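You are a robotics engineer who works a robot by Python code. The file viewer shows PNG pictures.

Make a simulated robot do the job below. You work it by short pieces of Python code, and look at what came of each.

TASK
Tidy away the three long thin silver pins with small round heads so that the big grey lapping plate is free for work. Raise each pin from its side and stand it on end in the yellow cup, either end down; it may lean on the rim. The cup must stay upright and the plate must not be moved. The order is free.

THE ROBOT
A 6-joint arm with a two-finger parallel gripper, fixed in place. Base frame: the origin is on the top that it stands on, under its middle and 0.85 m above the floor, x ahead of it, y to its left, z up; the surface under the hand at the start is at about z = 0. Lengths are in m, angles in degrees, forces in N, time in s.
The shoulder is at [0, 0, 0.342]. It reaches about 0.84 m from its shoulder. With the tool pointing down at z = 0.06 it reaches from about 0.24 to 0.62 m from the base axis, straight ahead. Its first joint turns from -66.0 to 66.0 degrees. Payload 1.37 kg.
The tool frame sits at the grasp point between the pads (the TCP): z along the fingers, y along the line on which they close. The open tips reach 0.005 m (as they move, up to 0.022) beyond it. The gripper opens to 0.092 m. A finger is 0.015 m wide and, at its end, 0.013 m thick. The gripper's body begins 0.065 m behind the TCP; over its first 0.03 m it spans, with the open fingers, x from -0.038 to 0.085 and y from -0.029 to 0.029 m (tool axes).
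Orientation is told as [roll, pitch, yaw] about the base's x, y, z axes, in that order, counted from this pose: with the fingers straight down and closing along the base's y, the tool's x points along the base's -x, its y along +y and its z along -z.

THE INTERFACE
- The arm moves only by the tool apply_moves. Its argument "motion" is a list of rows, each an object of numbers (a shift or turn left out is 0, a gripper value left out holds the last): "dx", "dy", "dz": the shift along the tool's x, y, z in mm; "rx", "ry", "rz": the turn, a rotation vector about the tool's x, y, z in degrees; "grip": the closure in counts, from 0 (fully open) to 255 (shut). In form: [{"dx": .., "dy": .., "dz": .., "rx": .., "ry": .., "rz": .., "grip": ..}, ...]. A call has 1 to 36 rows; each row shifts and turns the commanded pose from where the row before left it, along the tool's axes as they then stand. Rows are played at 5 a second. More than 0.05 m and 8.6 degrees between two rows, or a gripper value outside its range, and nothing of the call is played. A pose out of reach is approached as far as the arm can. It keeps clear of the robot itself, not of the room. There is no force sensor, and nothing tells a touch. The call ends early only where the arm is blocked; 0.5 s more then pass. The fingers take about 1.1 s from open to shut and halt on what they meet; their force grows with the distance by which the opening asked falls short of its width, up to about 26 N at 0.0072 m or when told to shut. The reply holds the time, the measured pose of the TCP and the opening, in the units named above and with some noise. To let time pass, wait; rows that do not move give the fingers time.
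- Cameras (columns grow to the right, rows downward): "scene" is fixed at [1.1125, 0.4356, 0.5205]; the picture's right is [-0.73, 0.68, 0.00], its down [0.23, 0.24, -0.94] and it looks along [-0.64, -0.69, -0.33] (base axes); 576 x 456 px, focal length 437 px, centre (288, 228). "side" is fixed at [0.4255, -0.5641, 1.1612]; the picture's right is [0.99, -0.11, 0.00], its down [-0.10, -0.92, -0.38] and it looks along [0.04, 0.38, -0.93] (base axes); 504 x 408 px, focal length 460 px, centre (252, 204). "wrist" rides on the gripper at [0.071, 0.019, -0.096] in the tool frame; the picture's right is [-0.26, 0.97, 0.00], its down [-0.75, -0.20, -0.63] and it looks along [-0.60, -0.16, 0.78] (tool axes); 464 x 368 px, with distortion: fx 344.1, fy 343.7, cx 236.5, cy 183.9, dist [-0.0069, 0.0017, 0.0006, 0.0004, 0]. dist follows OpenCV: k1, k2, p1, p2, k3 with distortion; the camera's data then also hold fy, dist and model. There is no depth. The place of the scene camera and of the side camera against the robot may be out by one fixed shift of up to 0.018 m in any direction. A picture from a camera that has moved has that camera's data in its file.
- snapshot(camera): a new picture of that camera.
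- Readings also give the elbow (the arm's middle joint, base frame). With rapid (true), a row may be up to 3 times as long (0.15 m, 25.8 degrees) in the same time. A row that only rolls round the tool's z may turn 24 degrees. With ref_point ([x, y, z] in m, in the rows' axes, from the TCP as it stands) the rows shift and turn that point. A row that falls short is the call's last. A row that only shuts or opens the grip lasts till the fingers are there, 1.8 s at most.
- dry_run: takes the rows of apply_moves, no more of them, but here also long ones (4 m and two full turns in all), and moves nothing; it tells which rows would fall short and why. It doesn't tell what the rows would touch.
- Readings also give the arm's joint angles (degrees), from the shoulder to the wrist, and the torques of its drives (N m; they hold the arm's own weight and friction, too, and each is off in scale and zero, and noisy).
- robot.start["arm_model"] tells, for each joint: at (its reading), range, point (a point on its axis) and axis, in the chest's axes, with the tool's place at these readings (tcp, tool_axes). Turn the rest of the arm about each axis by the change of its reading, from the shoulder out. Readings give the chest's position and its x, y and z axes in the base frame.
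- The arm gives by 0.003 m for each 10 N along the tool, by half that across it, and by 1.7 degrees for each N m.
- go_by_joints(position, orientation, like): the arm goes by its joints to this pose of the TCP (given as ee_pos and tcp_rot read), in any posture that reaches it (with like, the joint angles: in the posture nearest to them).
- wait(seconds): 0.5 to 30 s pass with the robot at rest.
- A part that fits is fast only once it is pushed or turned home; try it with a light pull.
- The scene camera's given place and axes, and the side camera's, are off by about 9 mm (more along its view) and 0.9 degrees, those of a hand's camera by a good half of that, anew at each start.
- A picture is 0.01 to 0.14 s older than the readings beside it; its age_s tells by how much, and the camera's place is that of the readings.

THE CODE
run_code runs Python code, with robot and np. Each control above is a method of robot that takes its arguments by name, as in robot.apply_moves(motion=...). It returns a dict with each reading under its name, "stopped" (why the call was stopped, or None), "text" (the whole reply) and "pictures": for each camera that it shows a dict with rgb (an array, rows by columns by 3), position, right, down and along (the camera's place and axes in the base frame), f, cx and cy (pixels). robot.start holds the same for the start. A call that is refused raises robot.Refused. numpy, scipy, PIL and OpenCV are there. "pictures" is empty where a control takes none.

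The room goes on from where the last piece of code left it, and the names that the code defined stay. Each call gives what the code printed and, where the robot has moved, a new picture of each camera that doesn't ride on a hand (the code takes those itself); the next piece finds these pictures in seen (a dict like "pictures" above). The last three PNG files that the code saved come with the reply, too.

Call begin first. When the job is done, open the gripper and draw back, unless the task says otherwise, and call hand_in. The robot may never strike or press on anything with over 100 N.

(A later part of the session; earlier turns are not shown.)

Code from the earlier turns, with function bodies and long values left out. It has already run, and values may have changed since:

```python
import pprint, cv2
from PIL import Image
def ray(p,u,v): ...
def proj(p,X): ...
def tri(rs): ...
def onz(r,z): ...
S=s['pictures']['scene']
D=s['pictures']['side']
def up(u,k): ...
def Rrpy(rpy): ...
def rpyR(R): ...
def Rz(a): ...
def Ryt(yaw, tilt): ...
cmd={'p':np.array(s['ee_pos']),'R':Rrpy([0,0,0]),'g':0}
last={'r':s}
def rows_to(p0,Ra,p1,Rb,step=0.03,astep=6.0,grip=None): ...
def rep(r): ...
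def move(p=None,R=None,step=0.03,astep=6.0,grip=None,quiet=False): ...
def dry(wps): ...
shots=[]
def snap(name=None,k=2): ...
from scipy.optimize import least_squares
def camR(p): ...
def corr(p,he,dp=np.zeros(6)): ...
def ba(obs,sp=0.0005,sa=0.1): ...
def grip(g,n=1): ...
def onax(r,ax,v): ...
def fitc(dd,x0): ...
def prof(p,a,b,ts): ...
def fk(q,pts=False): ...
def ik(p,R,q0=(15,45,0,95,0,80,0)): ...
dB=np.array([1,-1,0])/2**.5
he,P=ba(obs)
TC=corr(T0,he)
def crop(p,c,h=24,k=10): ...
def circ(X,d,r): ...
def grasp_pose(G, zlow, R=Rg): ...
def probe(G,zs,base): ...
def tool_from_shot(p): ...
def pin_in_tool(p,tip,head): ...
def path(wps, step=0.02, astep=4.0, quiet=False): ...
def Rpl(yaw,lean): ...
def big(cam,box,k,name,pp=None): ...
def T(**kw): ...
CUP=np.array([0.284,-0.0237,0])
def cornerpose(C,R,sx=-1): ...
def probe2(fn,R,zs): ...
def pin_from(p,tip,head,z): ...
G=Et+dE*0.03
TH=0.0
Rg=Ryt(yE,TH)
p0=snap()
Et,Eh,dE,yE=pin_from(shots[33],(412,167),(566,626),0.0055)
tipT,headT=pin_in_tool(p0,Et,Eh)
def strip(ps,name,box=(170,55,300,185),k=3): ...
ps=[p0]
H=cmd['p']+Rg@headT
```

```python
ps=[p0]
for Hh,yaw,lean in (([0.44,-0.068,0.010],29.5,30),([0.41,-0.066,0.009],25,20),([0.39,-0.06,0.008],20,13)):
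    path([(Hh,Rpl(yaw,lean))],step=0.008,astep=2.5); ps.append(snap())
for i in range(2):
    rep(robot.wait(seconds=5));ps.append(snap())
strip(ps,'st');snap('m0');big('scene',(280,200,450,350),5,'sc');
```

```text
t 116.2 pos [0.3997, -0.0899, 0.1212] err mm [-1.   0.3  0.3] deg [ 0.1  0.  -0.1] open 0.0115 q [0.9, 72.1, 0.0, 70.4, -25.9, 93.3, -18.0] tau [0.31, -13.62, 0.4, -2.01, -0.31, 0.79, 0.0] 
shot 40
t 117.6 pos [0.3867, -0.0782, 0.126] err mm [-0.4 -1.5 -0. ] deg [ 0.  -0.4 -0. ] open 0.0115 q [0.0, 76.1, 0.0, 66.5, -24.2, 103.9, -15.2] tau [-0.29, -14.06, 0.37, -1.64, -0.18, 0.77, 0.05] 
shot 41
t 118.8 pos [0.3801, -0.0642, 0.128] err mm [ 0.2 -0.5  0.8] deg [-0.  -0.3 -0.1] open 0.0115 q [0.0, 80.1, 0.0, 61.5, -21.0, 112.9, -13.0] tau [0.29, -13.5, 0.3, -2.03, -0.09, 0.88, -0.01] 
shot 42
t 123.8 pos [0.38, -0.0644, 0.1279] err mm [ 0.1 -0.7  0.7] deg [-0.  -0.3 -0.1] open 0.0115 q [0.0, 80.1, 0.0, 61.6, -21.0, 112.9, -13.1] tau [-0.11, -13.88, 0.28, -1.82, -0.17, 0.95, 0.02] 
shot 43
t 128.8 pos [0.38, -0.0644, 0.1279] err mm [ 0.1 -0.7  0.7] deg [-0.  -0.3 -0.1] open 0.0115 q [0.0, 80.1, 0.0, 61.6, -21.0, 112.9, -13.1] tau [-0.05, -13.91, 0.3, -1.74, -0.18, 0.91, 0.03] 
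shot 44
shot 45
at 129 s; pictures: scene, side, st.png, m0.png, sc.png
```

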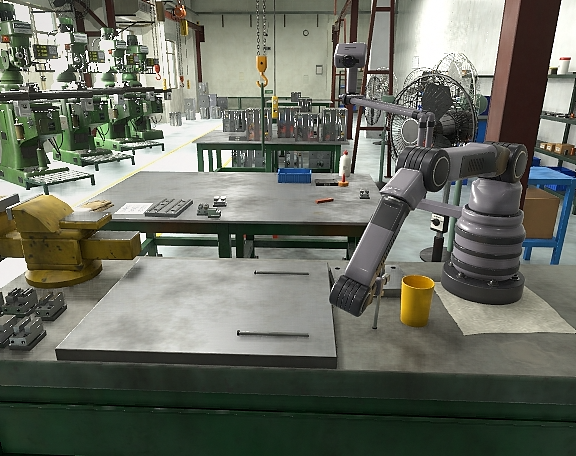

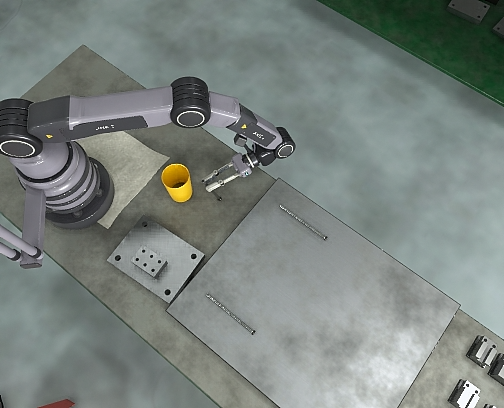

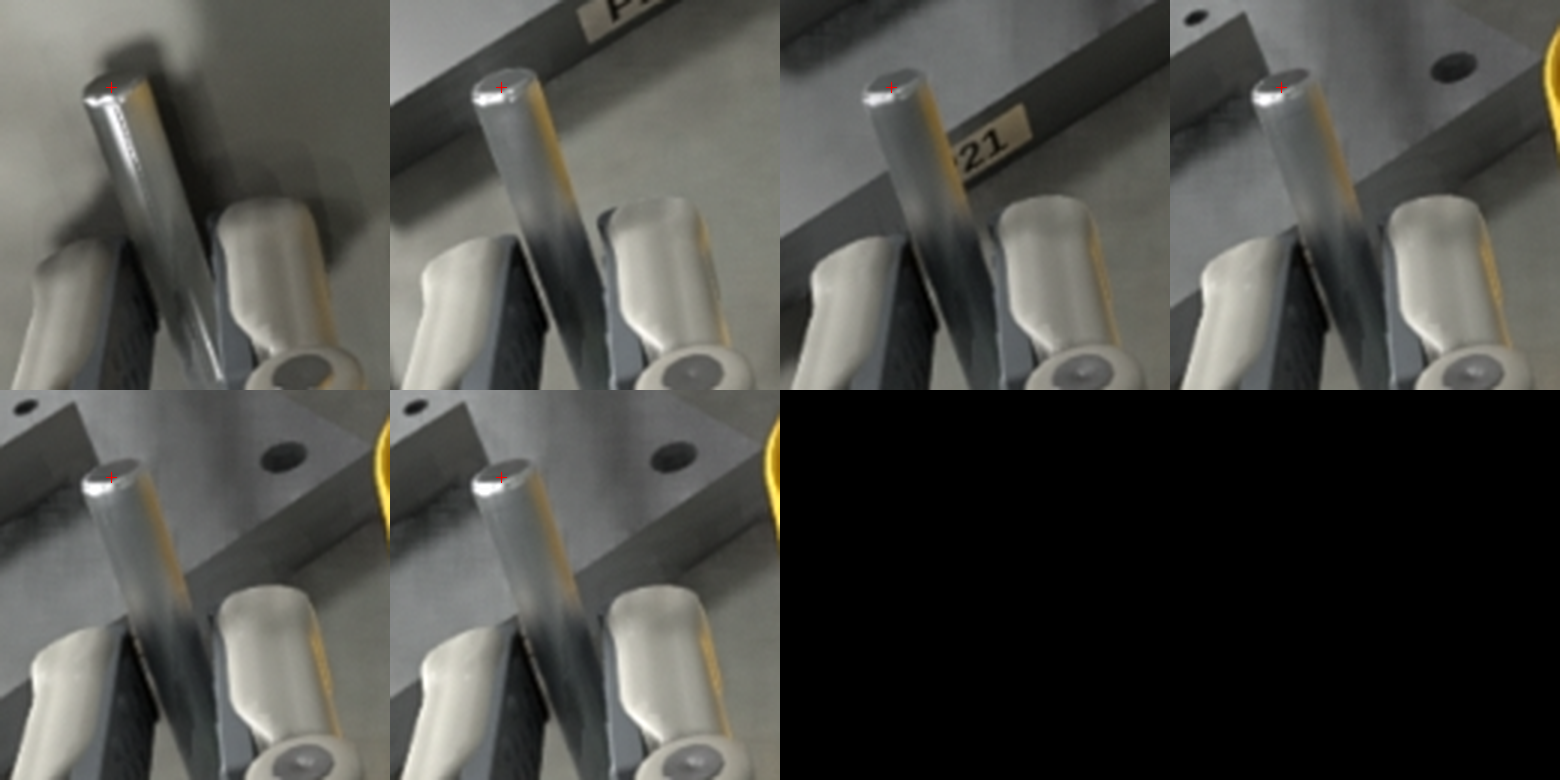

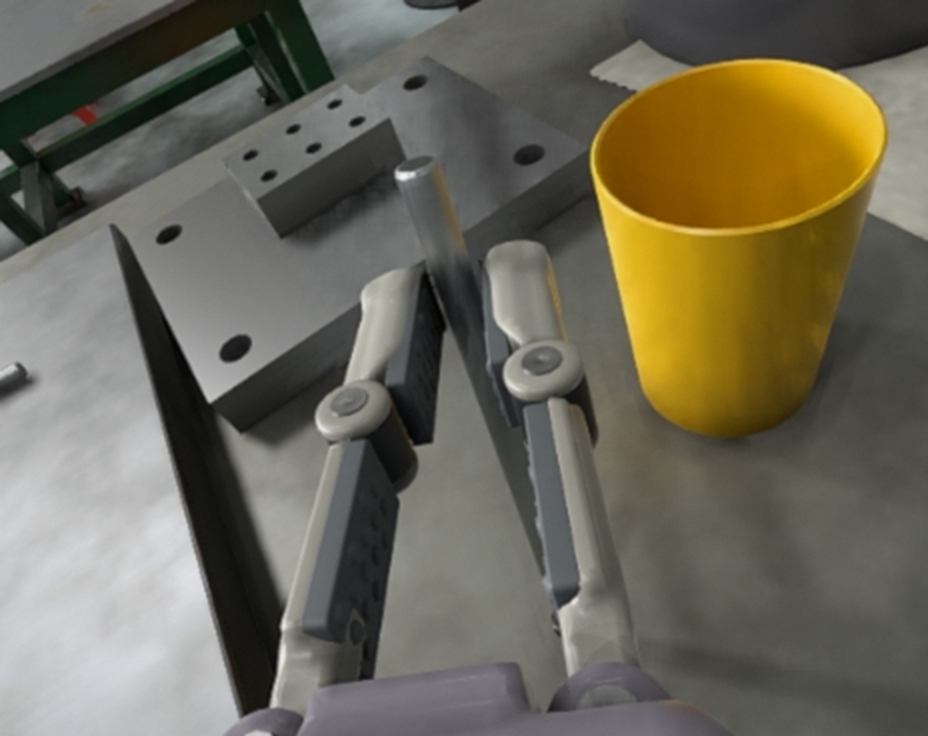

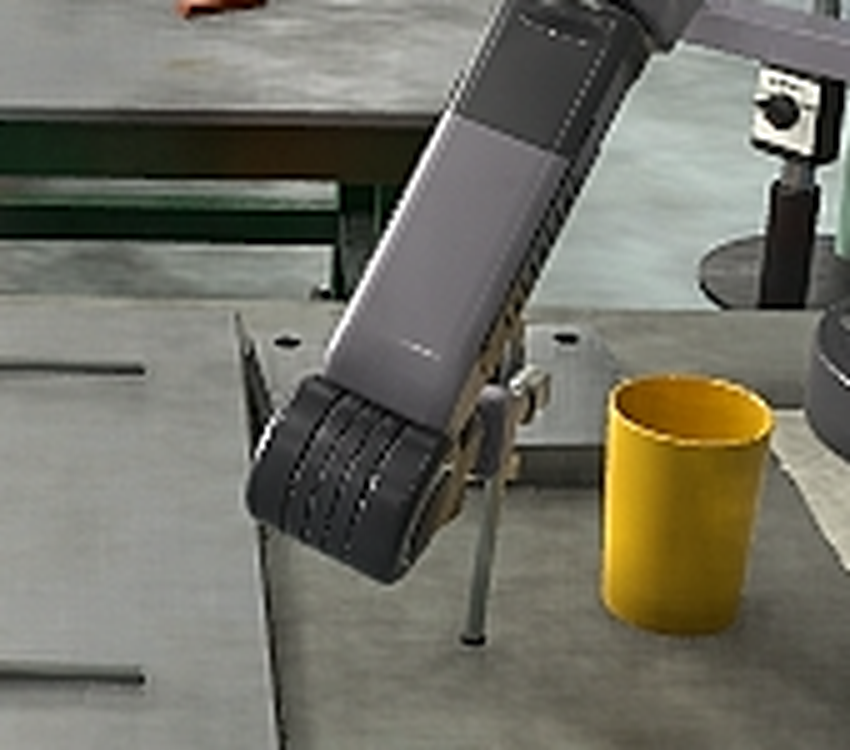

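```python
def hv(a): return np.array([np.cos(np.radians(a)),np.sin(np.radians(a)),0])
ps=[p0]
path([([0.385,-0.05,0.015],Rpl(35,20))],step=0.008,astep=2.5)
path([([0.365,-0.03,0.135],Rpl(45,20))],step=0.008,astep=2.5); ps.append(snap('n0'))
assert last['r']['opening']>0.008
path([(CUP+[0.045,0,0.135],Rpl(45,18))],step=0.006,astep=2); ps.append(snap())
assert last['r']['opening']>0.008
path([(CUP+hv(45)*0.004+[0,0,0.135],Rpl(45,13))],step=0.006,astep=2); ps.append(snap('n1'))
strip(ps,'st');big('scene',(320,160,470,340),5,'sc');
```

```text
t 130.6 pos [0.3643, -0.0637, 0.1332] err mm [-0.   0.8  1.2] deg [-0.1 -0.   0.1] open 0.0115 q [-4.5, 71.1, 0.0, 79.5, -28.8, 95.7, -14.5] tau [-0.24, -12.85, 0.21, -1.94, -0.3, 0.96, -0.02] 
t 134.1 pos [0.3466, -0.0472, 0.2514] err mm [-0.6  0.6 -0.6] deg [ 0.1 -0.2  0.2] open 0.0115 q [-9.8, 52.1, 0.0, 94.8, -33.2, 97.4, -18.5] tau [0.22, -11.53, 0.33, -2.2, -0.27, 0.94, 0.01] 
shot 46
t 135.8 pos [0.3115, -0.0383, 0.253] err mm [-2.6  0.3  0.2] deg [-0.2 -0.1 -0.4] open 0.0115 q [-11.7, 50.1, 0.0, 102.2, -31.5, 95.5, -14.6] tau [-0.01, -11.24, 0.18, -1.5, -0.19, 0.84, 0.04] 
shot 47
t 137.9 pos [0.2774, -0.0282, 0.2529] err mm [-1.8  0.3 -1.3] deg [-0.1 -0.2  0.1] open 0.0115 q [-14.4, 49.9, 0.0, 108.8, -29.9, 95.3, -10.5] tau [0.13, -10.82, 0.31, -0.8, -0.13, 0.83, 0.04] 
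shot 48
at 138 s; pictures: scene, side, n1.png, st.png, sc.png
```

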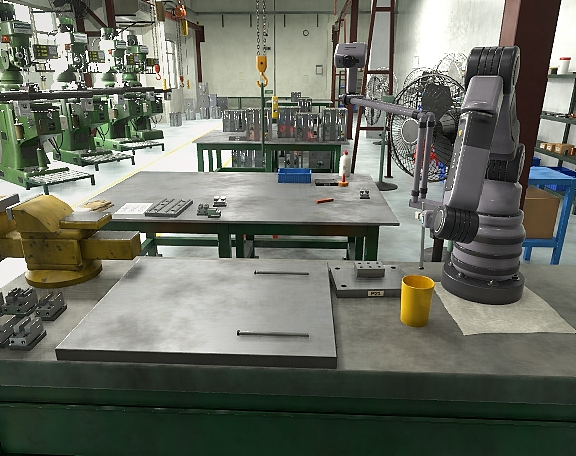

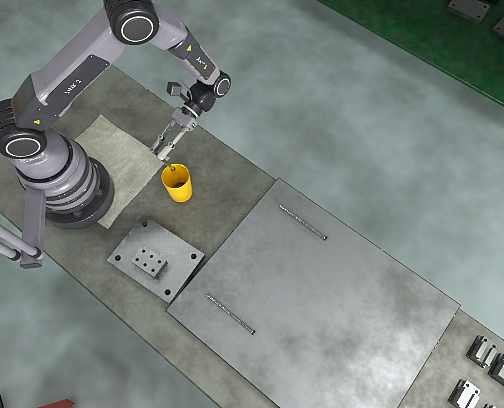

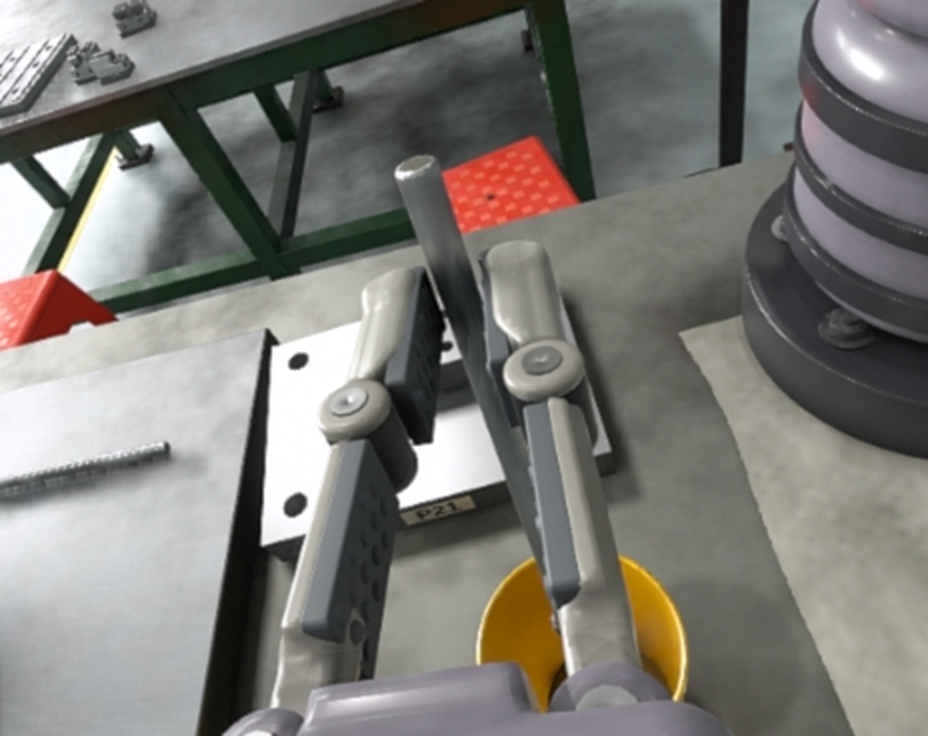

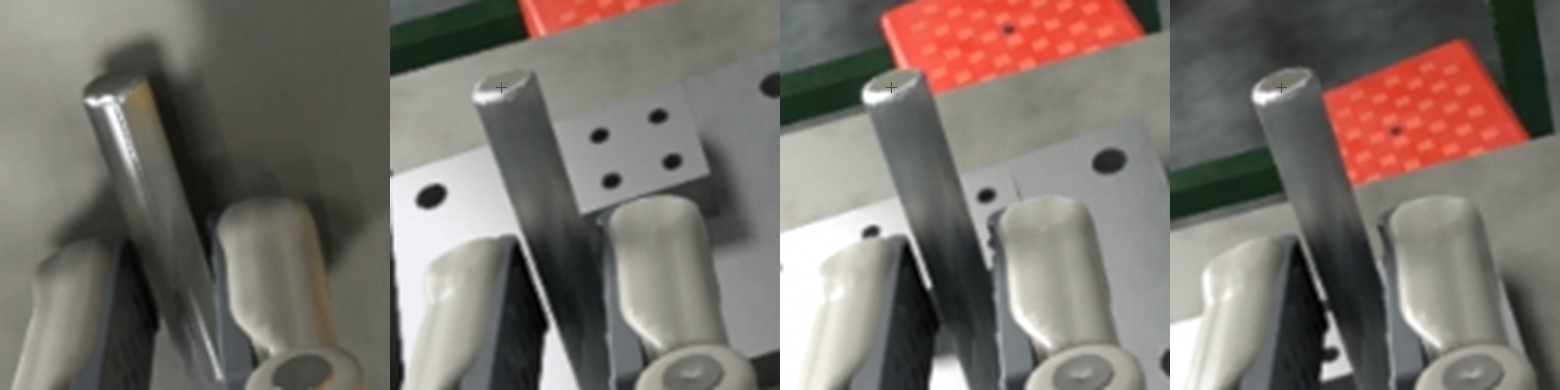

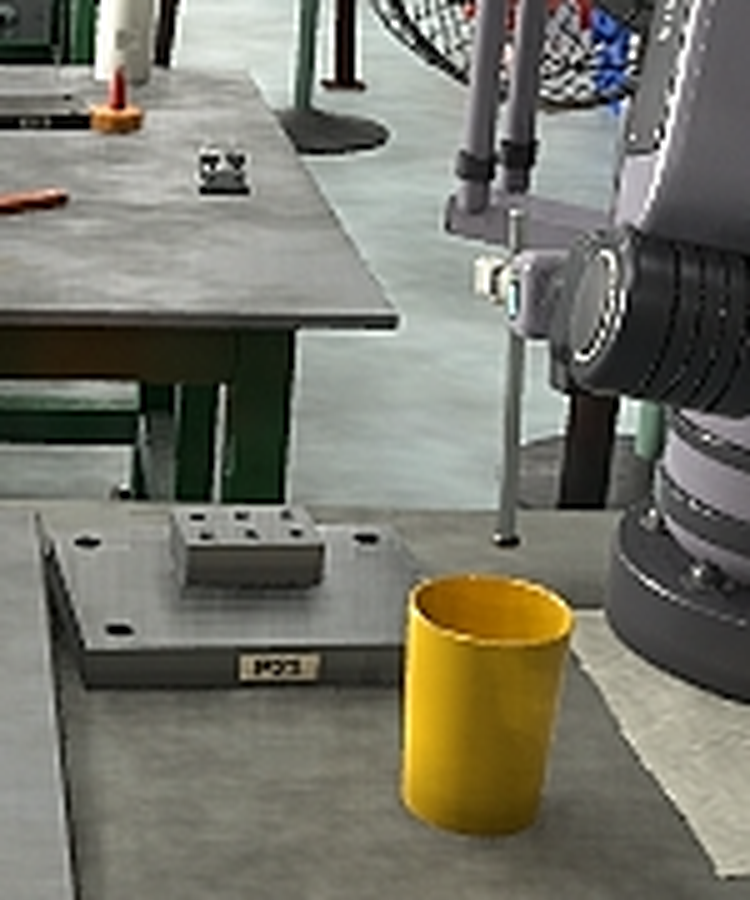

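```python
im=big('side',(145,130,215,210),10,'sd')
def sc(u,v,box,k): return box[0]+(u+0.5)/k-0.5,box[1]+(v+0.5)/k-0.5
print(cmd['p']+cmd['R']@headT-CUP)
for cam,pp in (('scene',S),('side',D)):
    print(cam,proj(pp,cmd['p']+cmd['R']@headT)-proj(pp,CUP+[0,0,0.099]))
print(np.array(sc(508,541,(320,160),5))-sc(491,609,(320,160),5))
```

```text
[0.00282843 0.00282843 0.135     ]
scene [  2.03310368 -13.94937116]
side [-1.19190318 -7.48943875]
[  3.4 -13.6]
at 138 s; pictures: sd.png
```

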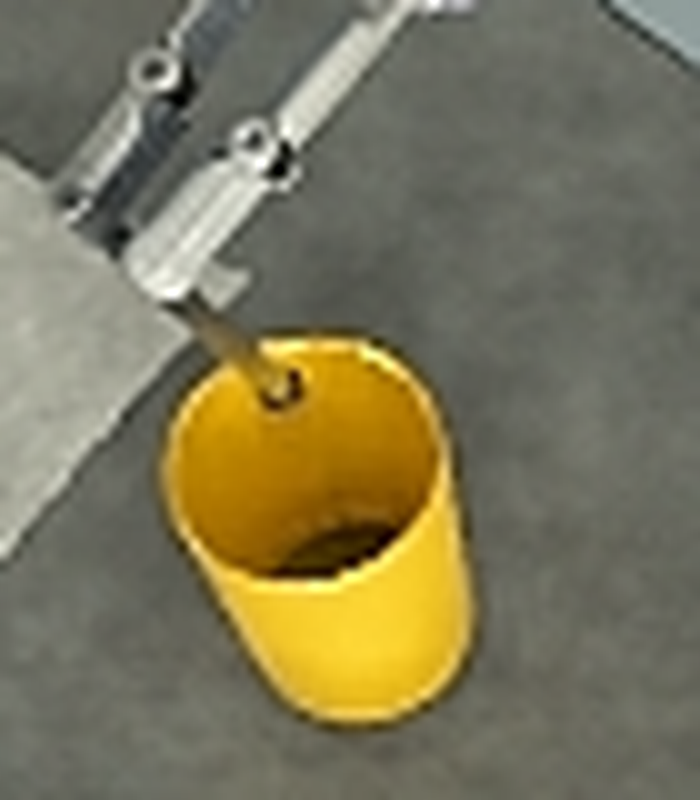

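```python
CC=CUP+[0.002,0,0]
path([(CC+hv(45)*0.008+[0,0,0.07],Rpl(45,13)),(CC+hv(45)*0.015+[0,0,0.02],Rpl(45,18))],step=0.008,astep=2)
snap('o0')
def seat(Hxy,R,zs):
    base=[]
    for z in zs:
        r=path([(Hxy+[0,0,z],R)],step=0.004,astep=1.5)
        tq=r['joint torques']
        if base and (tq[5]<np.mean(base)-0.27): print('floor at',z);return z
        base.append(tq[5])
zf=seat(CC+hv(45)*0.016,Rpl(45,21),(0.016,0.013,0.011,0.0095,0.008,0.0065,0.005,0.0035,0.002))
snap('o1');big('scene',(350,220,470,340),6,'sc');
```

```text
t 141.5 pos [0.2805, -0.0283, 0.1374] err mm [-1.2 -0.3 -0.4] deg [-0.   0.1 -0.1] open 0.0115 q [-14.0, 64.8, 0.0, 103.5, -29.6, 82.1, -6.0] tau [0.42, -11.86, 0.37, -0.36, -0.12, 0.84, 0.0] 
shot 49
t 142.6 pos [0.2774, -0.0314, 0.1329] err mm [-0.6  0.3  0.3] deg [-0.2 -0.1 -0.1] open 0.0115 q [-13.3, 63.7, 0.0, 106.0, -30.1, 77.9, -5.2] tau [0.31, -11.57, 0.35, -0.07, -0.13, 0.81, -0.04] 
t 143.0 pos [0.2763, -0.0315, 0.1288] err mm [-1.7  0.2 -0.8] deg [-0.1 -0.2 -0. ] open 0.0115 q [-13.4, 64.2, 0.0, 105.5, -30.1, 77.8, -5.2] tau [-0.13, -11.44, 0.35, -0.29, -0.12, 0.82, 0.06] 
t 143.6 pos [0.277, -0.0322, 0.1274] err mm [-1.  -0.5 -0.2] deg [-0.1 -0.2 -0. ] open 0.0115 q [-13.4, 64.5, 0.0, 105.4, -30.1, 77.7, -5.2] tau [0.15, -11.27, 0.22, -0.36, -0.07, 0.87, 0.05] 
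t 144.1 pos [0.2768, -0.0317, 0.1257] err mm [-1.2 -0.  -0.4] deg [-0.1 -0.2 -0. ] open 0.0115 q [-13.4, 64.7, 0.0, 105.3, -30.1, 77.6, -5.1] tau [-0.06, -11.13, 0.32, -0.38, -0.11, 0.86, 0.03] 
t 144.5 pos [0.2768, -0.0318, 0.1254] err mm [-1.2 -0.1  0.8] deg [-0.1 -0.2 -0. ] open 0.0115 q [-13.4, 64.8, 0.0, 105.2, -30.1, 77.5, -5.1] tau [0.09, -11.58, 0.16, -0.15, -0.07, 0.68, 0.0] 
t 144.8 pos [0.2769, -0.0318, 0.1253] err mm [-1.1 -0.1  2.2] deg [-0.1 -0.2 -0. ] open 0.0115 q [-13.4, 64.9, 0.0, 105.2, -30.1, 77.5, -5.1] tau [0.12, -9.76, 0.49, -0.78, -0.02, -0.05, 0.02] 
floor at 0.0065
shot 50
at 145 s; pictures: scene, side, o0.png, o1.png, sc.png
```

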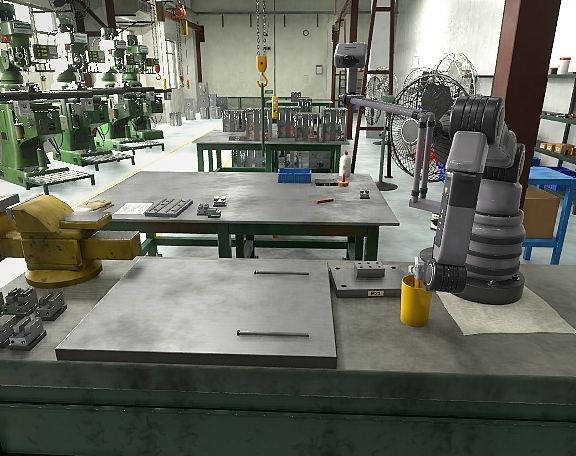

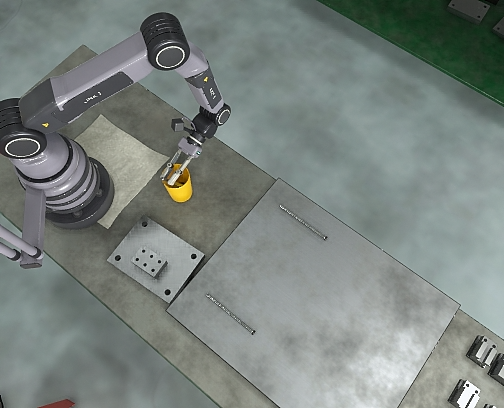

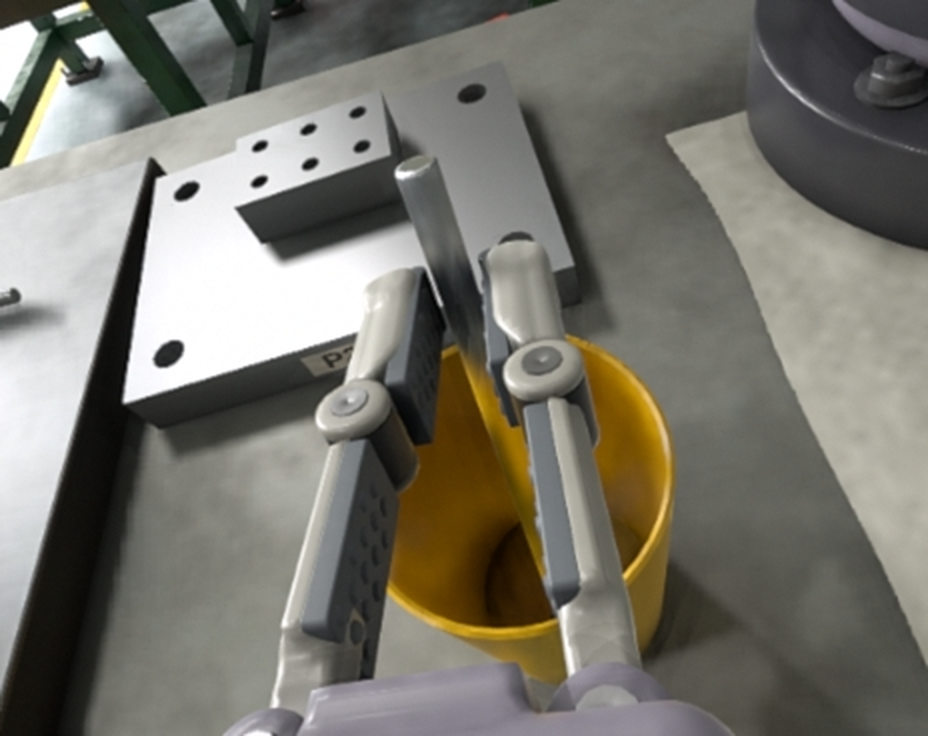

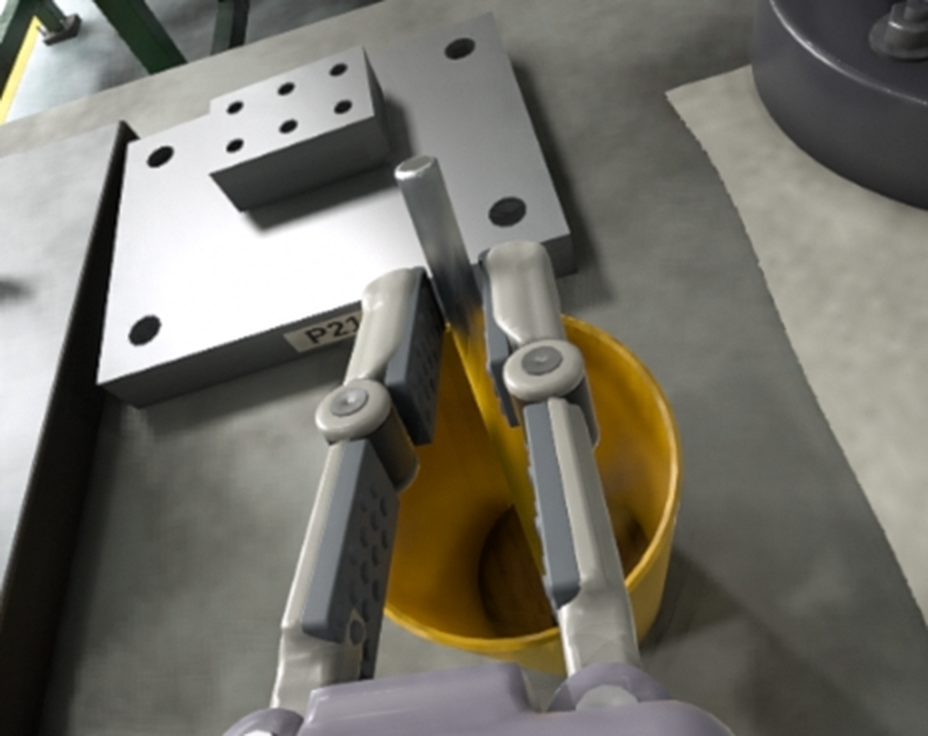

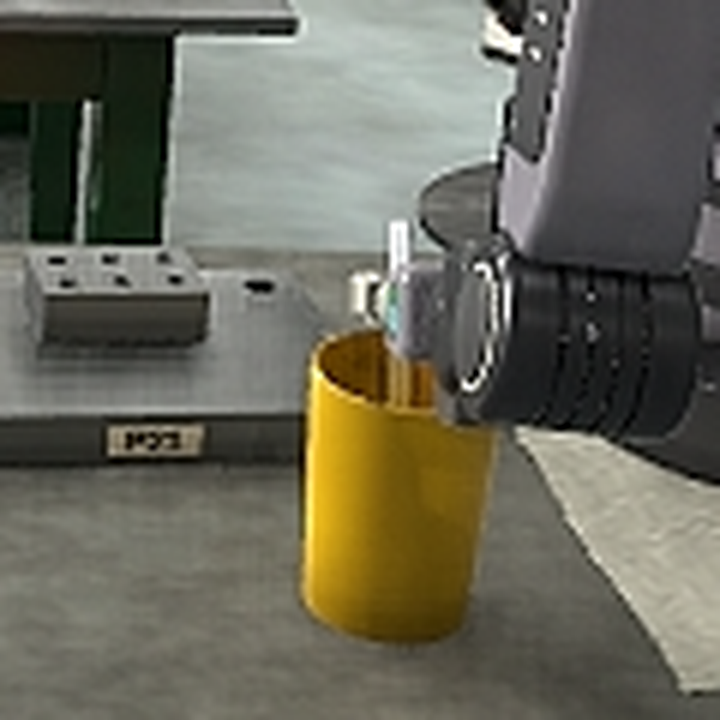

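```python
def fitrim(p,pts,z=0.099):
    q=corr(p,he);X=np.array([onz(ray(q,up(u,2),up(v,2)),z)[:2] for u,v in pts])
    so=least_squares(lambda x:np.linalg.norm(X-x[:2],axis=1)-x[2],[*CUP[:2],0.035],x_scale=0.001);print('rim',so.x,np.round(so.fun*1000,1));return so.x
c=fitrim(shots[50],[(684,470),(645,363),(577,318),(385,612),(500,650),(635,592)])
t,R=tool_from_shot(shots[50]);Hh=t+R@headT;Tt=t+R@tipT;Xr=Hh+(Tt-Hh)*(0.099-Hh[2])/(Tt[2]-Hh[2]);print(Hh[:2]-c[:2],Xr[:2]-c[:2],np.linalg.norm(Xr[:2]-c[:2]))
path([(CC+hv(45)*0.0165+[0,0,0.0088],Rpl(45,24))],step=0.003,astep=1)
grip(205);rep(robot.wait(seconds=1.0));snap('o2')
```

```text
rim [ 0.28429259 -0.02463478  0.03603187] [-0.1 -0.1  0.1  0.  -0.2  0.3]
[0.01338863 0.01311702] [-0.01147548 -0.01126491] 0.016080572541160833
t 145.8 pos [0.2735, -0.0369, 0.1244] err mm [-0.6 -1.3  0.6] deg [-0.1 -0.1 -0. ] open 0.0115 q [-12.7, 63.4, 0.0, 107.6, -30.7, 73.8, -4.9] tau [0.07, -11.66, 0.28, 0.12, -0.02, 0.71, 0.0] 
t 146.3 pos [0.2735, -0.0369, 0.1244] err mm [-0.6 -1.3  0.6] deg [-0.1 -0.1 -0. ] open 0.0181 q [-12.7, 63.4, 0.0, 107.6, -30.7, 73.8, -4.9] tau [0.17, -11.03, 0.45, -0.22, -0.04, 0.79, 0.01] 
t 147.3 pos [0.2735, -0.0369, 0.1244] err mm [-0.6 -1.3  0.6] deg [-0.1 -0.1 -0. ] open 0.0181 q [-12.7, 63.4, 0.0, 107.6, -30.7, 73.8, -4.9] tau [0.08, -10.99, 0.15, -0.23, -0.04, 0.79, 0.05] 
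shot 51
at 147 s; pictures: scene, side, o2.png
```

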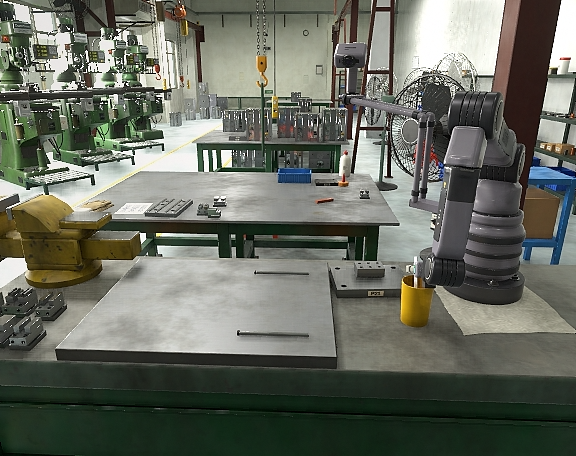

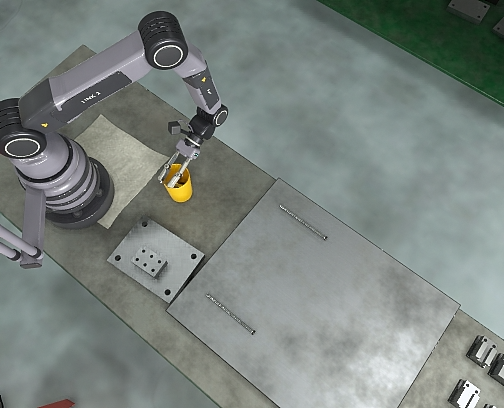

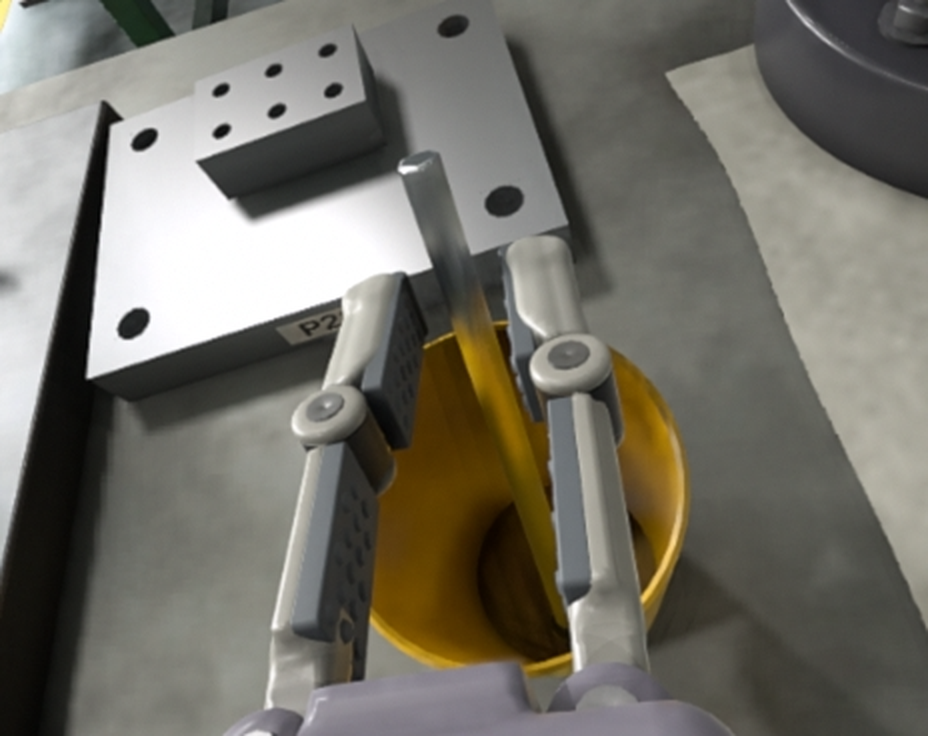

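```python
move(cmd['p']-cmd['R'][:,2]*0.04+[0,0,0.005],step=0.008); snap('p0')
move(cmd['p']+[0.02,0.0,0.09],step=0.02,quiet=True)
move([0.33,-0.04,0.23],Ryt(0,-35)); grip(0); snap('p1')
big('scene',(350,220,470,340),6,'sc');
```

```text
t 148.9 pos [0.2982, -0.0111, 0.1459] err mm [-1.7 -1.3  0.8] deg [-0.1 -0.1  0.1] open 0.0185 q [-15.3, 61.7, 0.0, 101.8, -27.4, 80.6, -8.1] tau [0.29, -11.54, 0.18, -0.99, -0.08, 0.78, 0.01] 
shot 52
t 152.8 pos [0.3273, -0.0396, 0.2295] err mm [-2.7  0.4 -0.5] deg [-0.2 -0.2 -0.2] open 0.0185 q [5.2, 39.4, 0.0, 104.8, -3.1, 70.6, -3.0] tau [-0.55, -10.0, 0.27, -2.53, -0.01, 0.56, 0.0] 
t 154.1 pos [0.3275, -0.0393, 0.2294] err mm [-2.5  0.7 -0.6] deg [-0.2 -0.2 -0.2] open 0.0918 q [5.2, 39.4, 0.0, 104.7, -3.1, 70.6, -3.0] tau [0.15, -10.19, 0.33, -2.01, 0.0, 0.48, -0.02] 
shot 53
at 154 s; pictures: scene, side, p0.png, p1.png, sc.png
```

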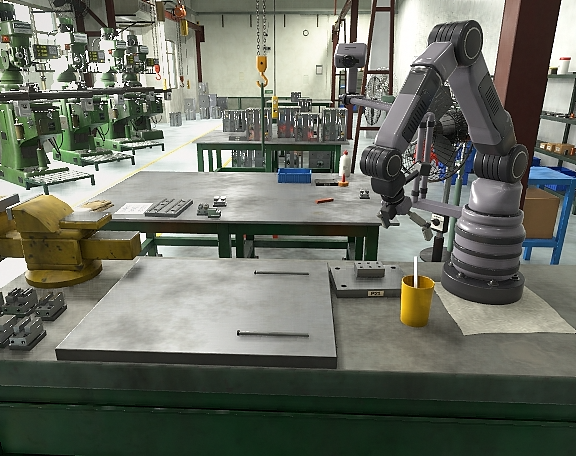

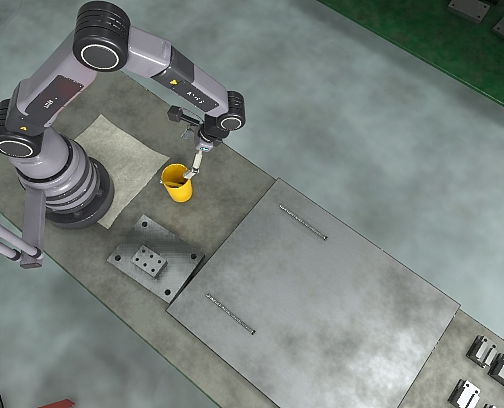

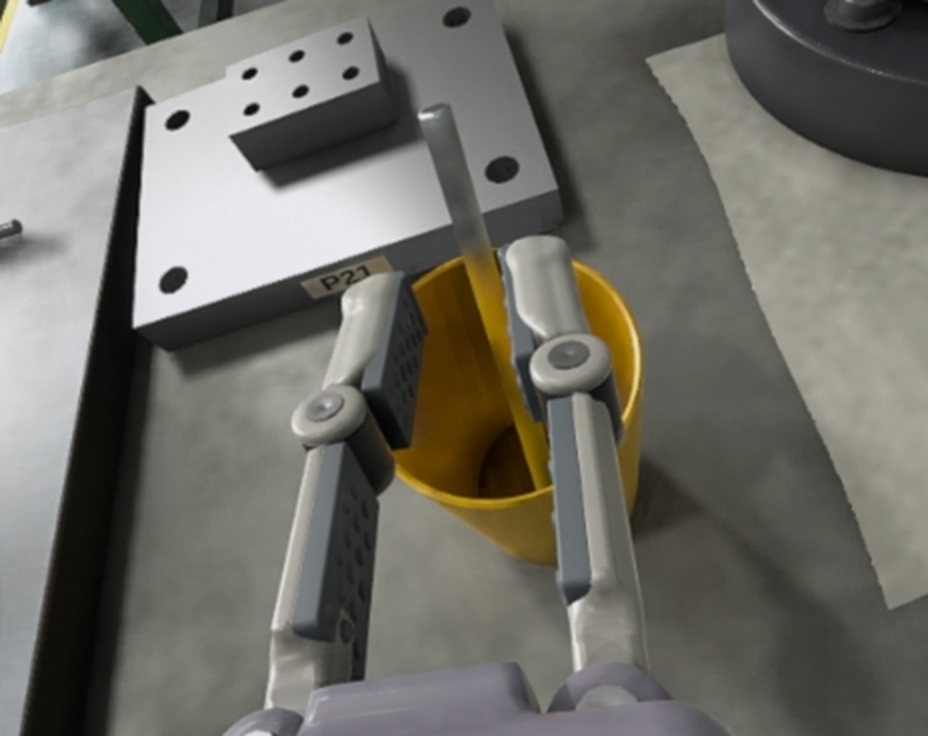

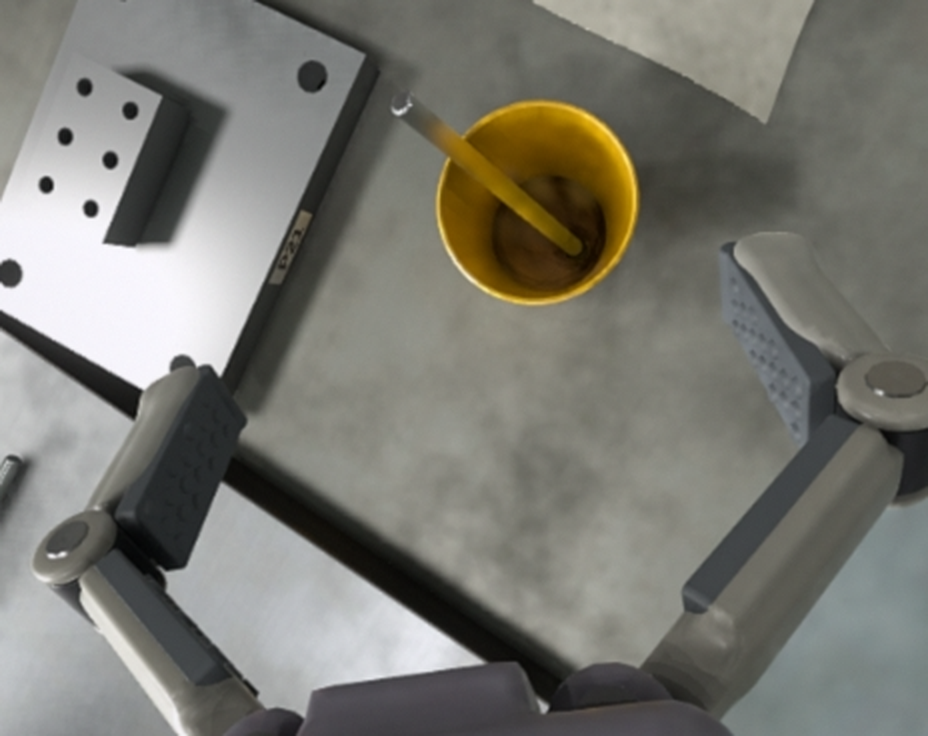

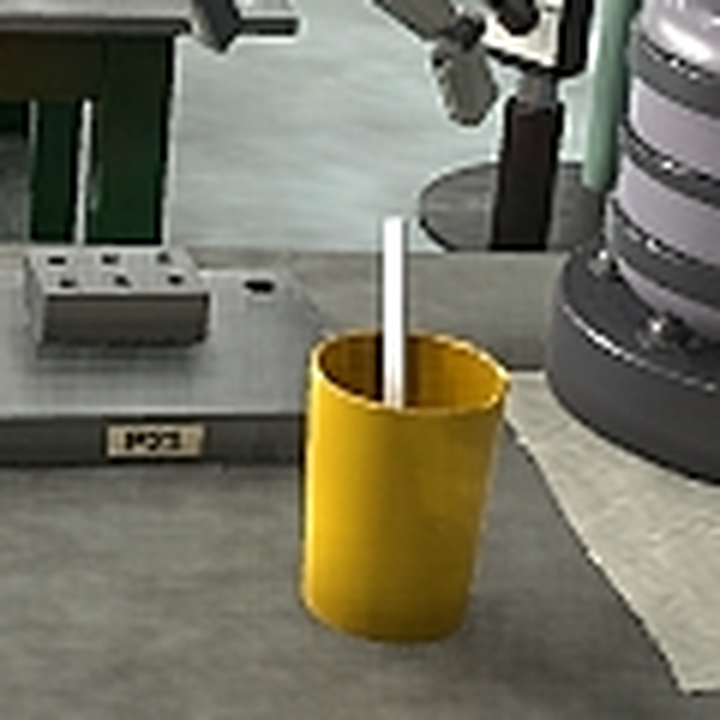

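```python
c=fitrim(shots[53],[(436,203),(538,100),(640,200),(538,305),(610,130),(610,273),(466,275)])
top1=T(s53=(402,103),s52=(433,112),s51=(419,162))
bot1=onz(ray(corr(shots[53],he),up(575,2),up(247,2)),0.012)
CUP=np.array([c[0],c[1],0]);print(top1-CUP,bot1-CUP,np.linalg.norm(top1-bot1))
Rg=Ryt(-45,0);G=P['Ct']+dB*0.03
move([0.45,-0.09,0.22],Ryt(-30,-10),quiet=True)
move(grasp_pose(G,0.07,Rg),Rg); grip(190); snap('q0')
```

```text
rim [ 0.28399498 -0.02490237  0.03591031] [ 0.3  0.1  0.2  0.  -0.4  0.1 -0.4]
[ 0.2514 -0.0565  0.1397] [0.3 0.5 0.6]
[-0.03255369 -0.03159567  0.13973096] [0.01040716 0.01129956 0.012     ] 0.14142429977704443
t 157.6 pos [0.5674, -0.1299, 0.0929] err mm [-1.6 -0.1  1.2] deg [-0.1 -0.2  0.2] open 0.0918 q [12.9, 68.9, 0.0, 60.8, 0.0, 50.1, 32.0] tau [0.18, -14.21, 0.32, -3.58, 0.06, -0.01, -0.04] 
t 158.8 pos [0.5682, -0.1297, 0.0928] err mm [-0.8  0.1  1.1] deg [-0.1 -0.3  0.2] open 0.0232 q [12.9, 68.9, 0.0, 60.7, 0.0, 50.2, 32.0] tau [-0.07, -14.37, 0.04, -3.17, 0.04, 0.0, 0.03] 
shot 54
at 159 s; pictures: scene, side, q0.png
```

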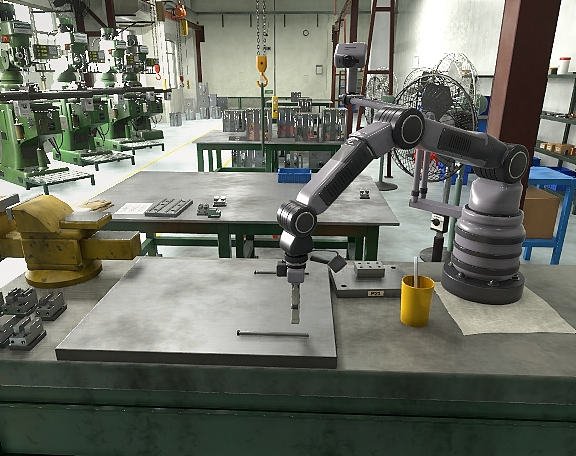

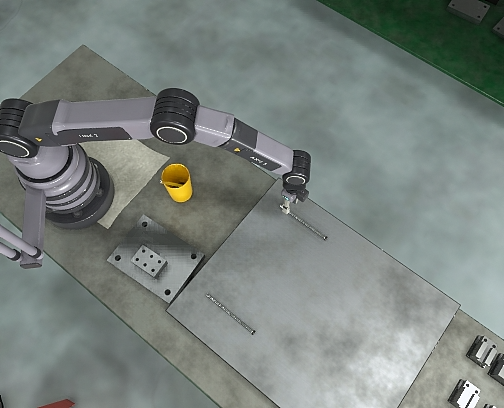

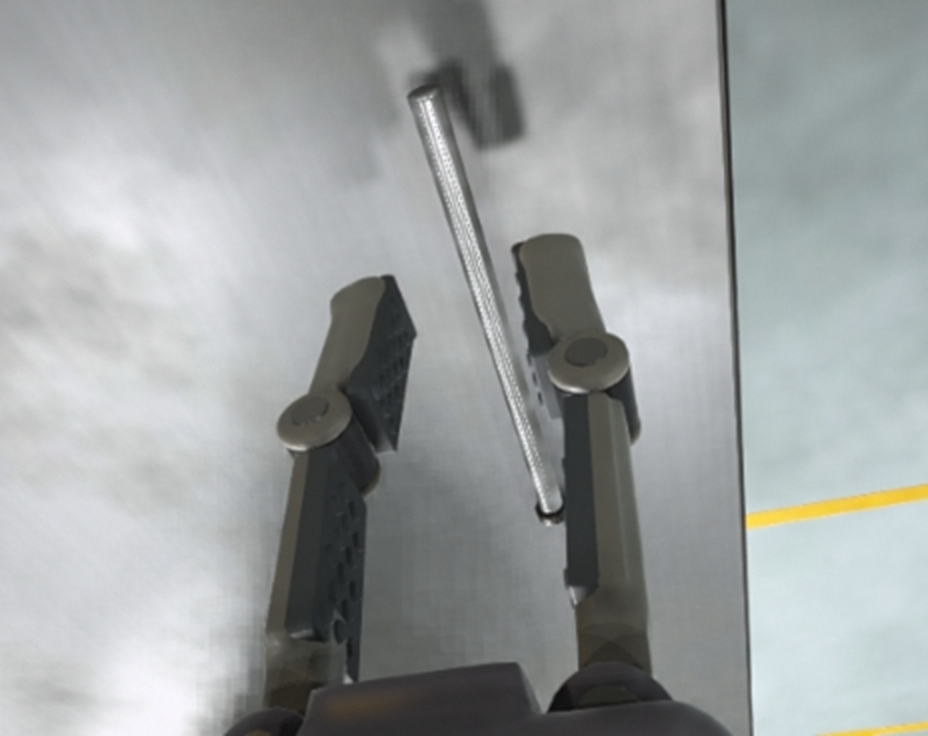

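```python
Et,Eh,dE,yE=pin_from(shots[54],(424,93),(550,513),0.0335)
G=Et+dE*0.03;Rg=Ryt(yE,0)
move(grasp_pose(G,0.040,Rg),Rg,step=0.01)
zt_=probe2(lambda z:grasp_pose(G,z,Rg),Rg,(0.034,0.031,0.030,0.029,0.028,0.027,0.026))
assert zt_ is not None
move(grasp_pose(G,zt_+0.0017,Rg),Rg,step=0.003)
grip(255); rep(robot.wait(seconds=0.5)); p0=snap('q1')
tipT,headT=pin_in_tool(p0,Et,Eh);print(tipT,headT);tipT[1]=headT[1]=0
move(cmd['p']+[0,0,0.01],step=0.004);ps=[p0,snap()]
strip(ps,'st')
```

```text
[ 0.54585821 -0.10923424  0.0335    ] [ 0.64862479 -0.21395672  0.0335    ] 0.14672344045623478 -45.54008530472411
t 159.9 pos [0.5664, -0.1321, 0.0619] err mm [-0.5 -1.5  0.2] deg [-0.2 -0.2  0.2] open 0.0232 q [13.0, 72.2, 0.0, 59.9, 0.0, 47.6, 32.3] tau [0.27, -14.43, 0.19, -2.9, 0.04, -0.08, -0.05] 
t 160.8 pos [0.5659, -0.1306, 0.0577] err mm [-1.  0.  2.] deg [-0.2 -0.2  0.2] open 0.0232 q [13.0, 72.9, 0.0, 59.6, 0.0, 47.2, 32.3] tau [0.04, -14.38, 0.22, -3.21, 0.01, -0.03, 0.02] 
t 161.6 pos [0.5647, -0.1315, 0.0534] err mm [-2.2 -0.9  0.7] deg [-0.2 -0.2  0.2] open 0.0232 q [13.1, 73.3, 0.0, 59.3, 0.0, 47.0, 32.3] tau [0.24, -14.19, 0.32, -3.29, 0.03, -0.05, 0.03] 
t 162.1 pos [0.5665, -0.131, 0.0508] err mm [-0.4 -0.4 -0.9] deg [-0.2 -0.2  0.2] open 0.0232 q [13.1, 73.5, 0.0, 59.3, 0.0, 47.0, 32.3] tau [0.17, -14.17, 0.4, -3.4, 0.05, -0.03, 0.02] 
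t 162.8 pos [0.5655, -0.1311, 0.0516] err mm [-1.4 -0.5  0.9] deg [-0.2 -0.2  0.2] open 0.0232 q [13.1, 73.6, 0.0, 59.2, 0.0, 46.9, 32.3] tau [0.01, -14.98, 0.4, -2.89, 0.04, 0.03, 0.01] 
t 163.3 pos [0.566, -0.1315, 0.0494] err mm [-0.9 -0.9 -0.3] deg [-0.2 -0.2  0.2] open 0.0232 q [13.1, 73.7, 0.0, 59.2, 0.0, 46.9, 32.3] tau [0.14, -14.32, 0.54, -3.26, 0.0, -0.04, 0.01] 
t 163.8 pos [0.5661, -0.1304, 0.0502] err mm [-0.8  0.2  1.5] deg [-0.2 -0.2  0.2] open 0.0232 q [13.1, 73.8, 0.0, 59.1, 0.0, 46.9, 32.3] tau [0.17, -14.31, 0.27, -2.96, -0.05, 0.0, 0.06] 
t 164.1 pos [0.5661, -0.1304, 0.0502] err mm [-0.8  0.2  2.5] deg [-0.2 -0.2  0.2] open 0.0235 q [13.0, 73.8, 0.0, 59.0, -0.1, 46.9, 32.3] tau [0.09, -12.55, 0.41, -2.89, -0.09, -0.13, 0.08] 
touch at 0.026
t 164.7 pos [0.5658, -0.1325, 0.0505] err mm [-1.1 -1.9  1.1] deg [-0.2 -0.2  0.2] open 0.0233 q [13.1, 73.6, 0.0, 59.2, -0.1, 46.9, 32.3] tau [0.24, -14.87, 0.35, -2.92, 0.09, -0.06, -0.01] 
t 165.7 pos [0.5658, -0.1325, 0.0505] err mm [-1.1 -1.9  1.1] deg [-0.2 -0.2  0.2] open 0.0113 q [13.1, 73.6, 0.0, 59.2, -0.1, 46.9, 32.3] tau [0.1, -14.26, 0.37, -3.28, 0.08, 0.18, 0.01] 
t 166.2 pos [0.5657, -0.1326, 0.0505] err mm [-1.2 -2.   1.1] deg [-0.2 -0.2  0.2] open 0.0113 q [13.1, 73.6, 0.0, 59.2, -0.1, 46.9, 32.3] tau [-0.04, -14.64, 0.3, -2.69, -0.06, -0.13, 0.07] 
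shot 55
[0.03050191 0.00151478 0.01680622] [-0.11921972  0.00100978  0.0173414 ]
t 167.1 pos [0.5661, -0.1309, 0.061] err mm [-0.8 -0.3  1.6] deg [-0.1 -0.1  0.2] open 0.0113 q [13.1, 72.4, 0.0, 59.8, 0.0, 47.5, 32.3] tau [0.21, -14.42, 0.24, -3.26, 0.02, 0.07, 0.04] 
shot 56
at 167 s; pictures: scene, side, q1.png, st.png
```

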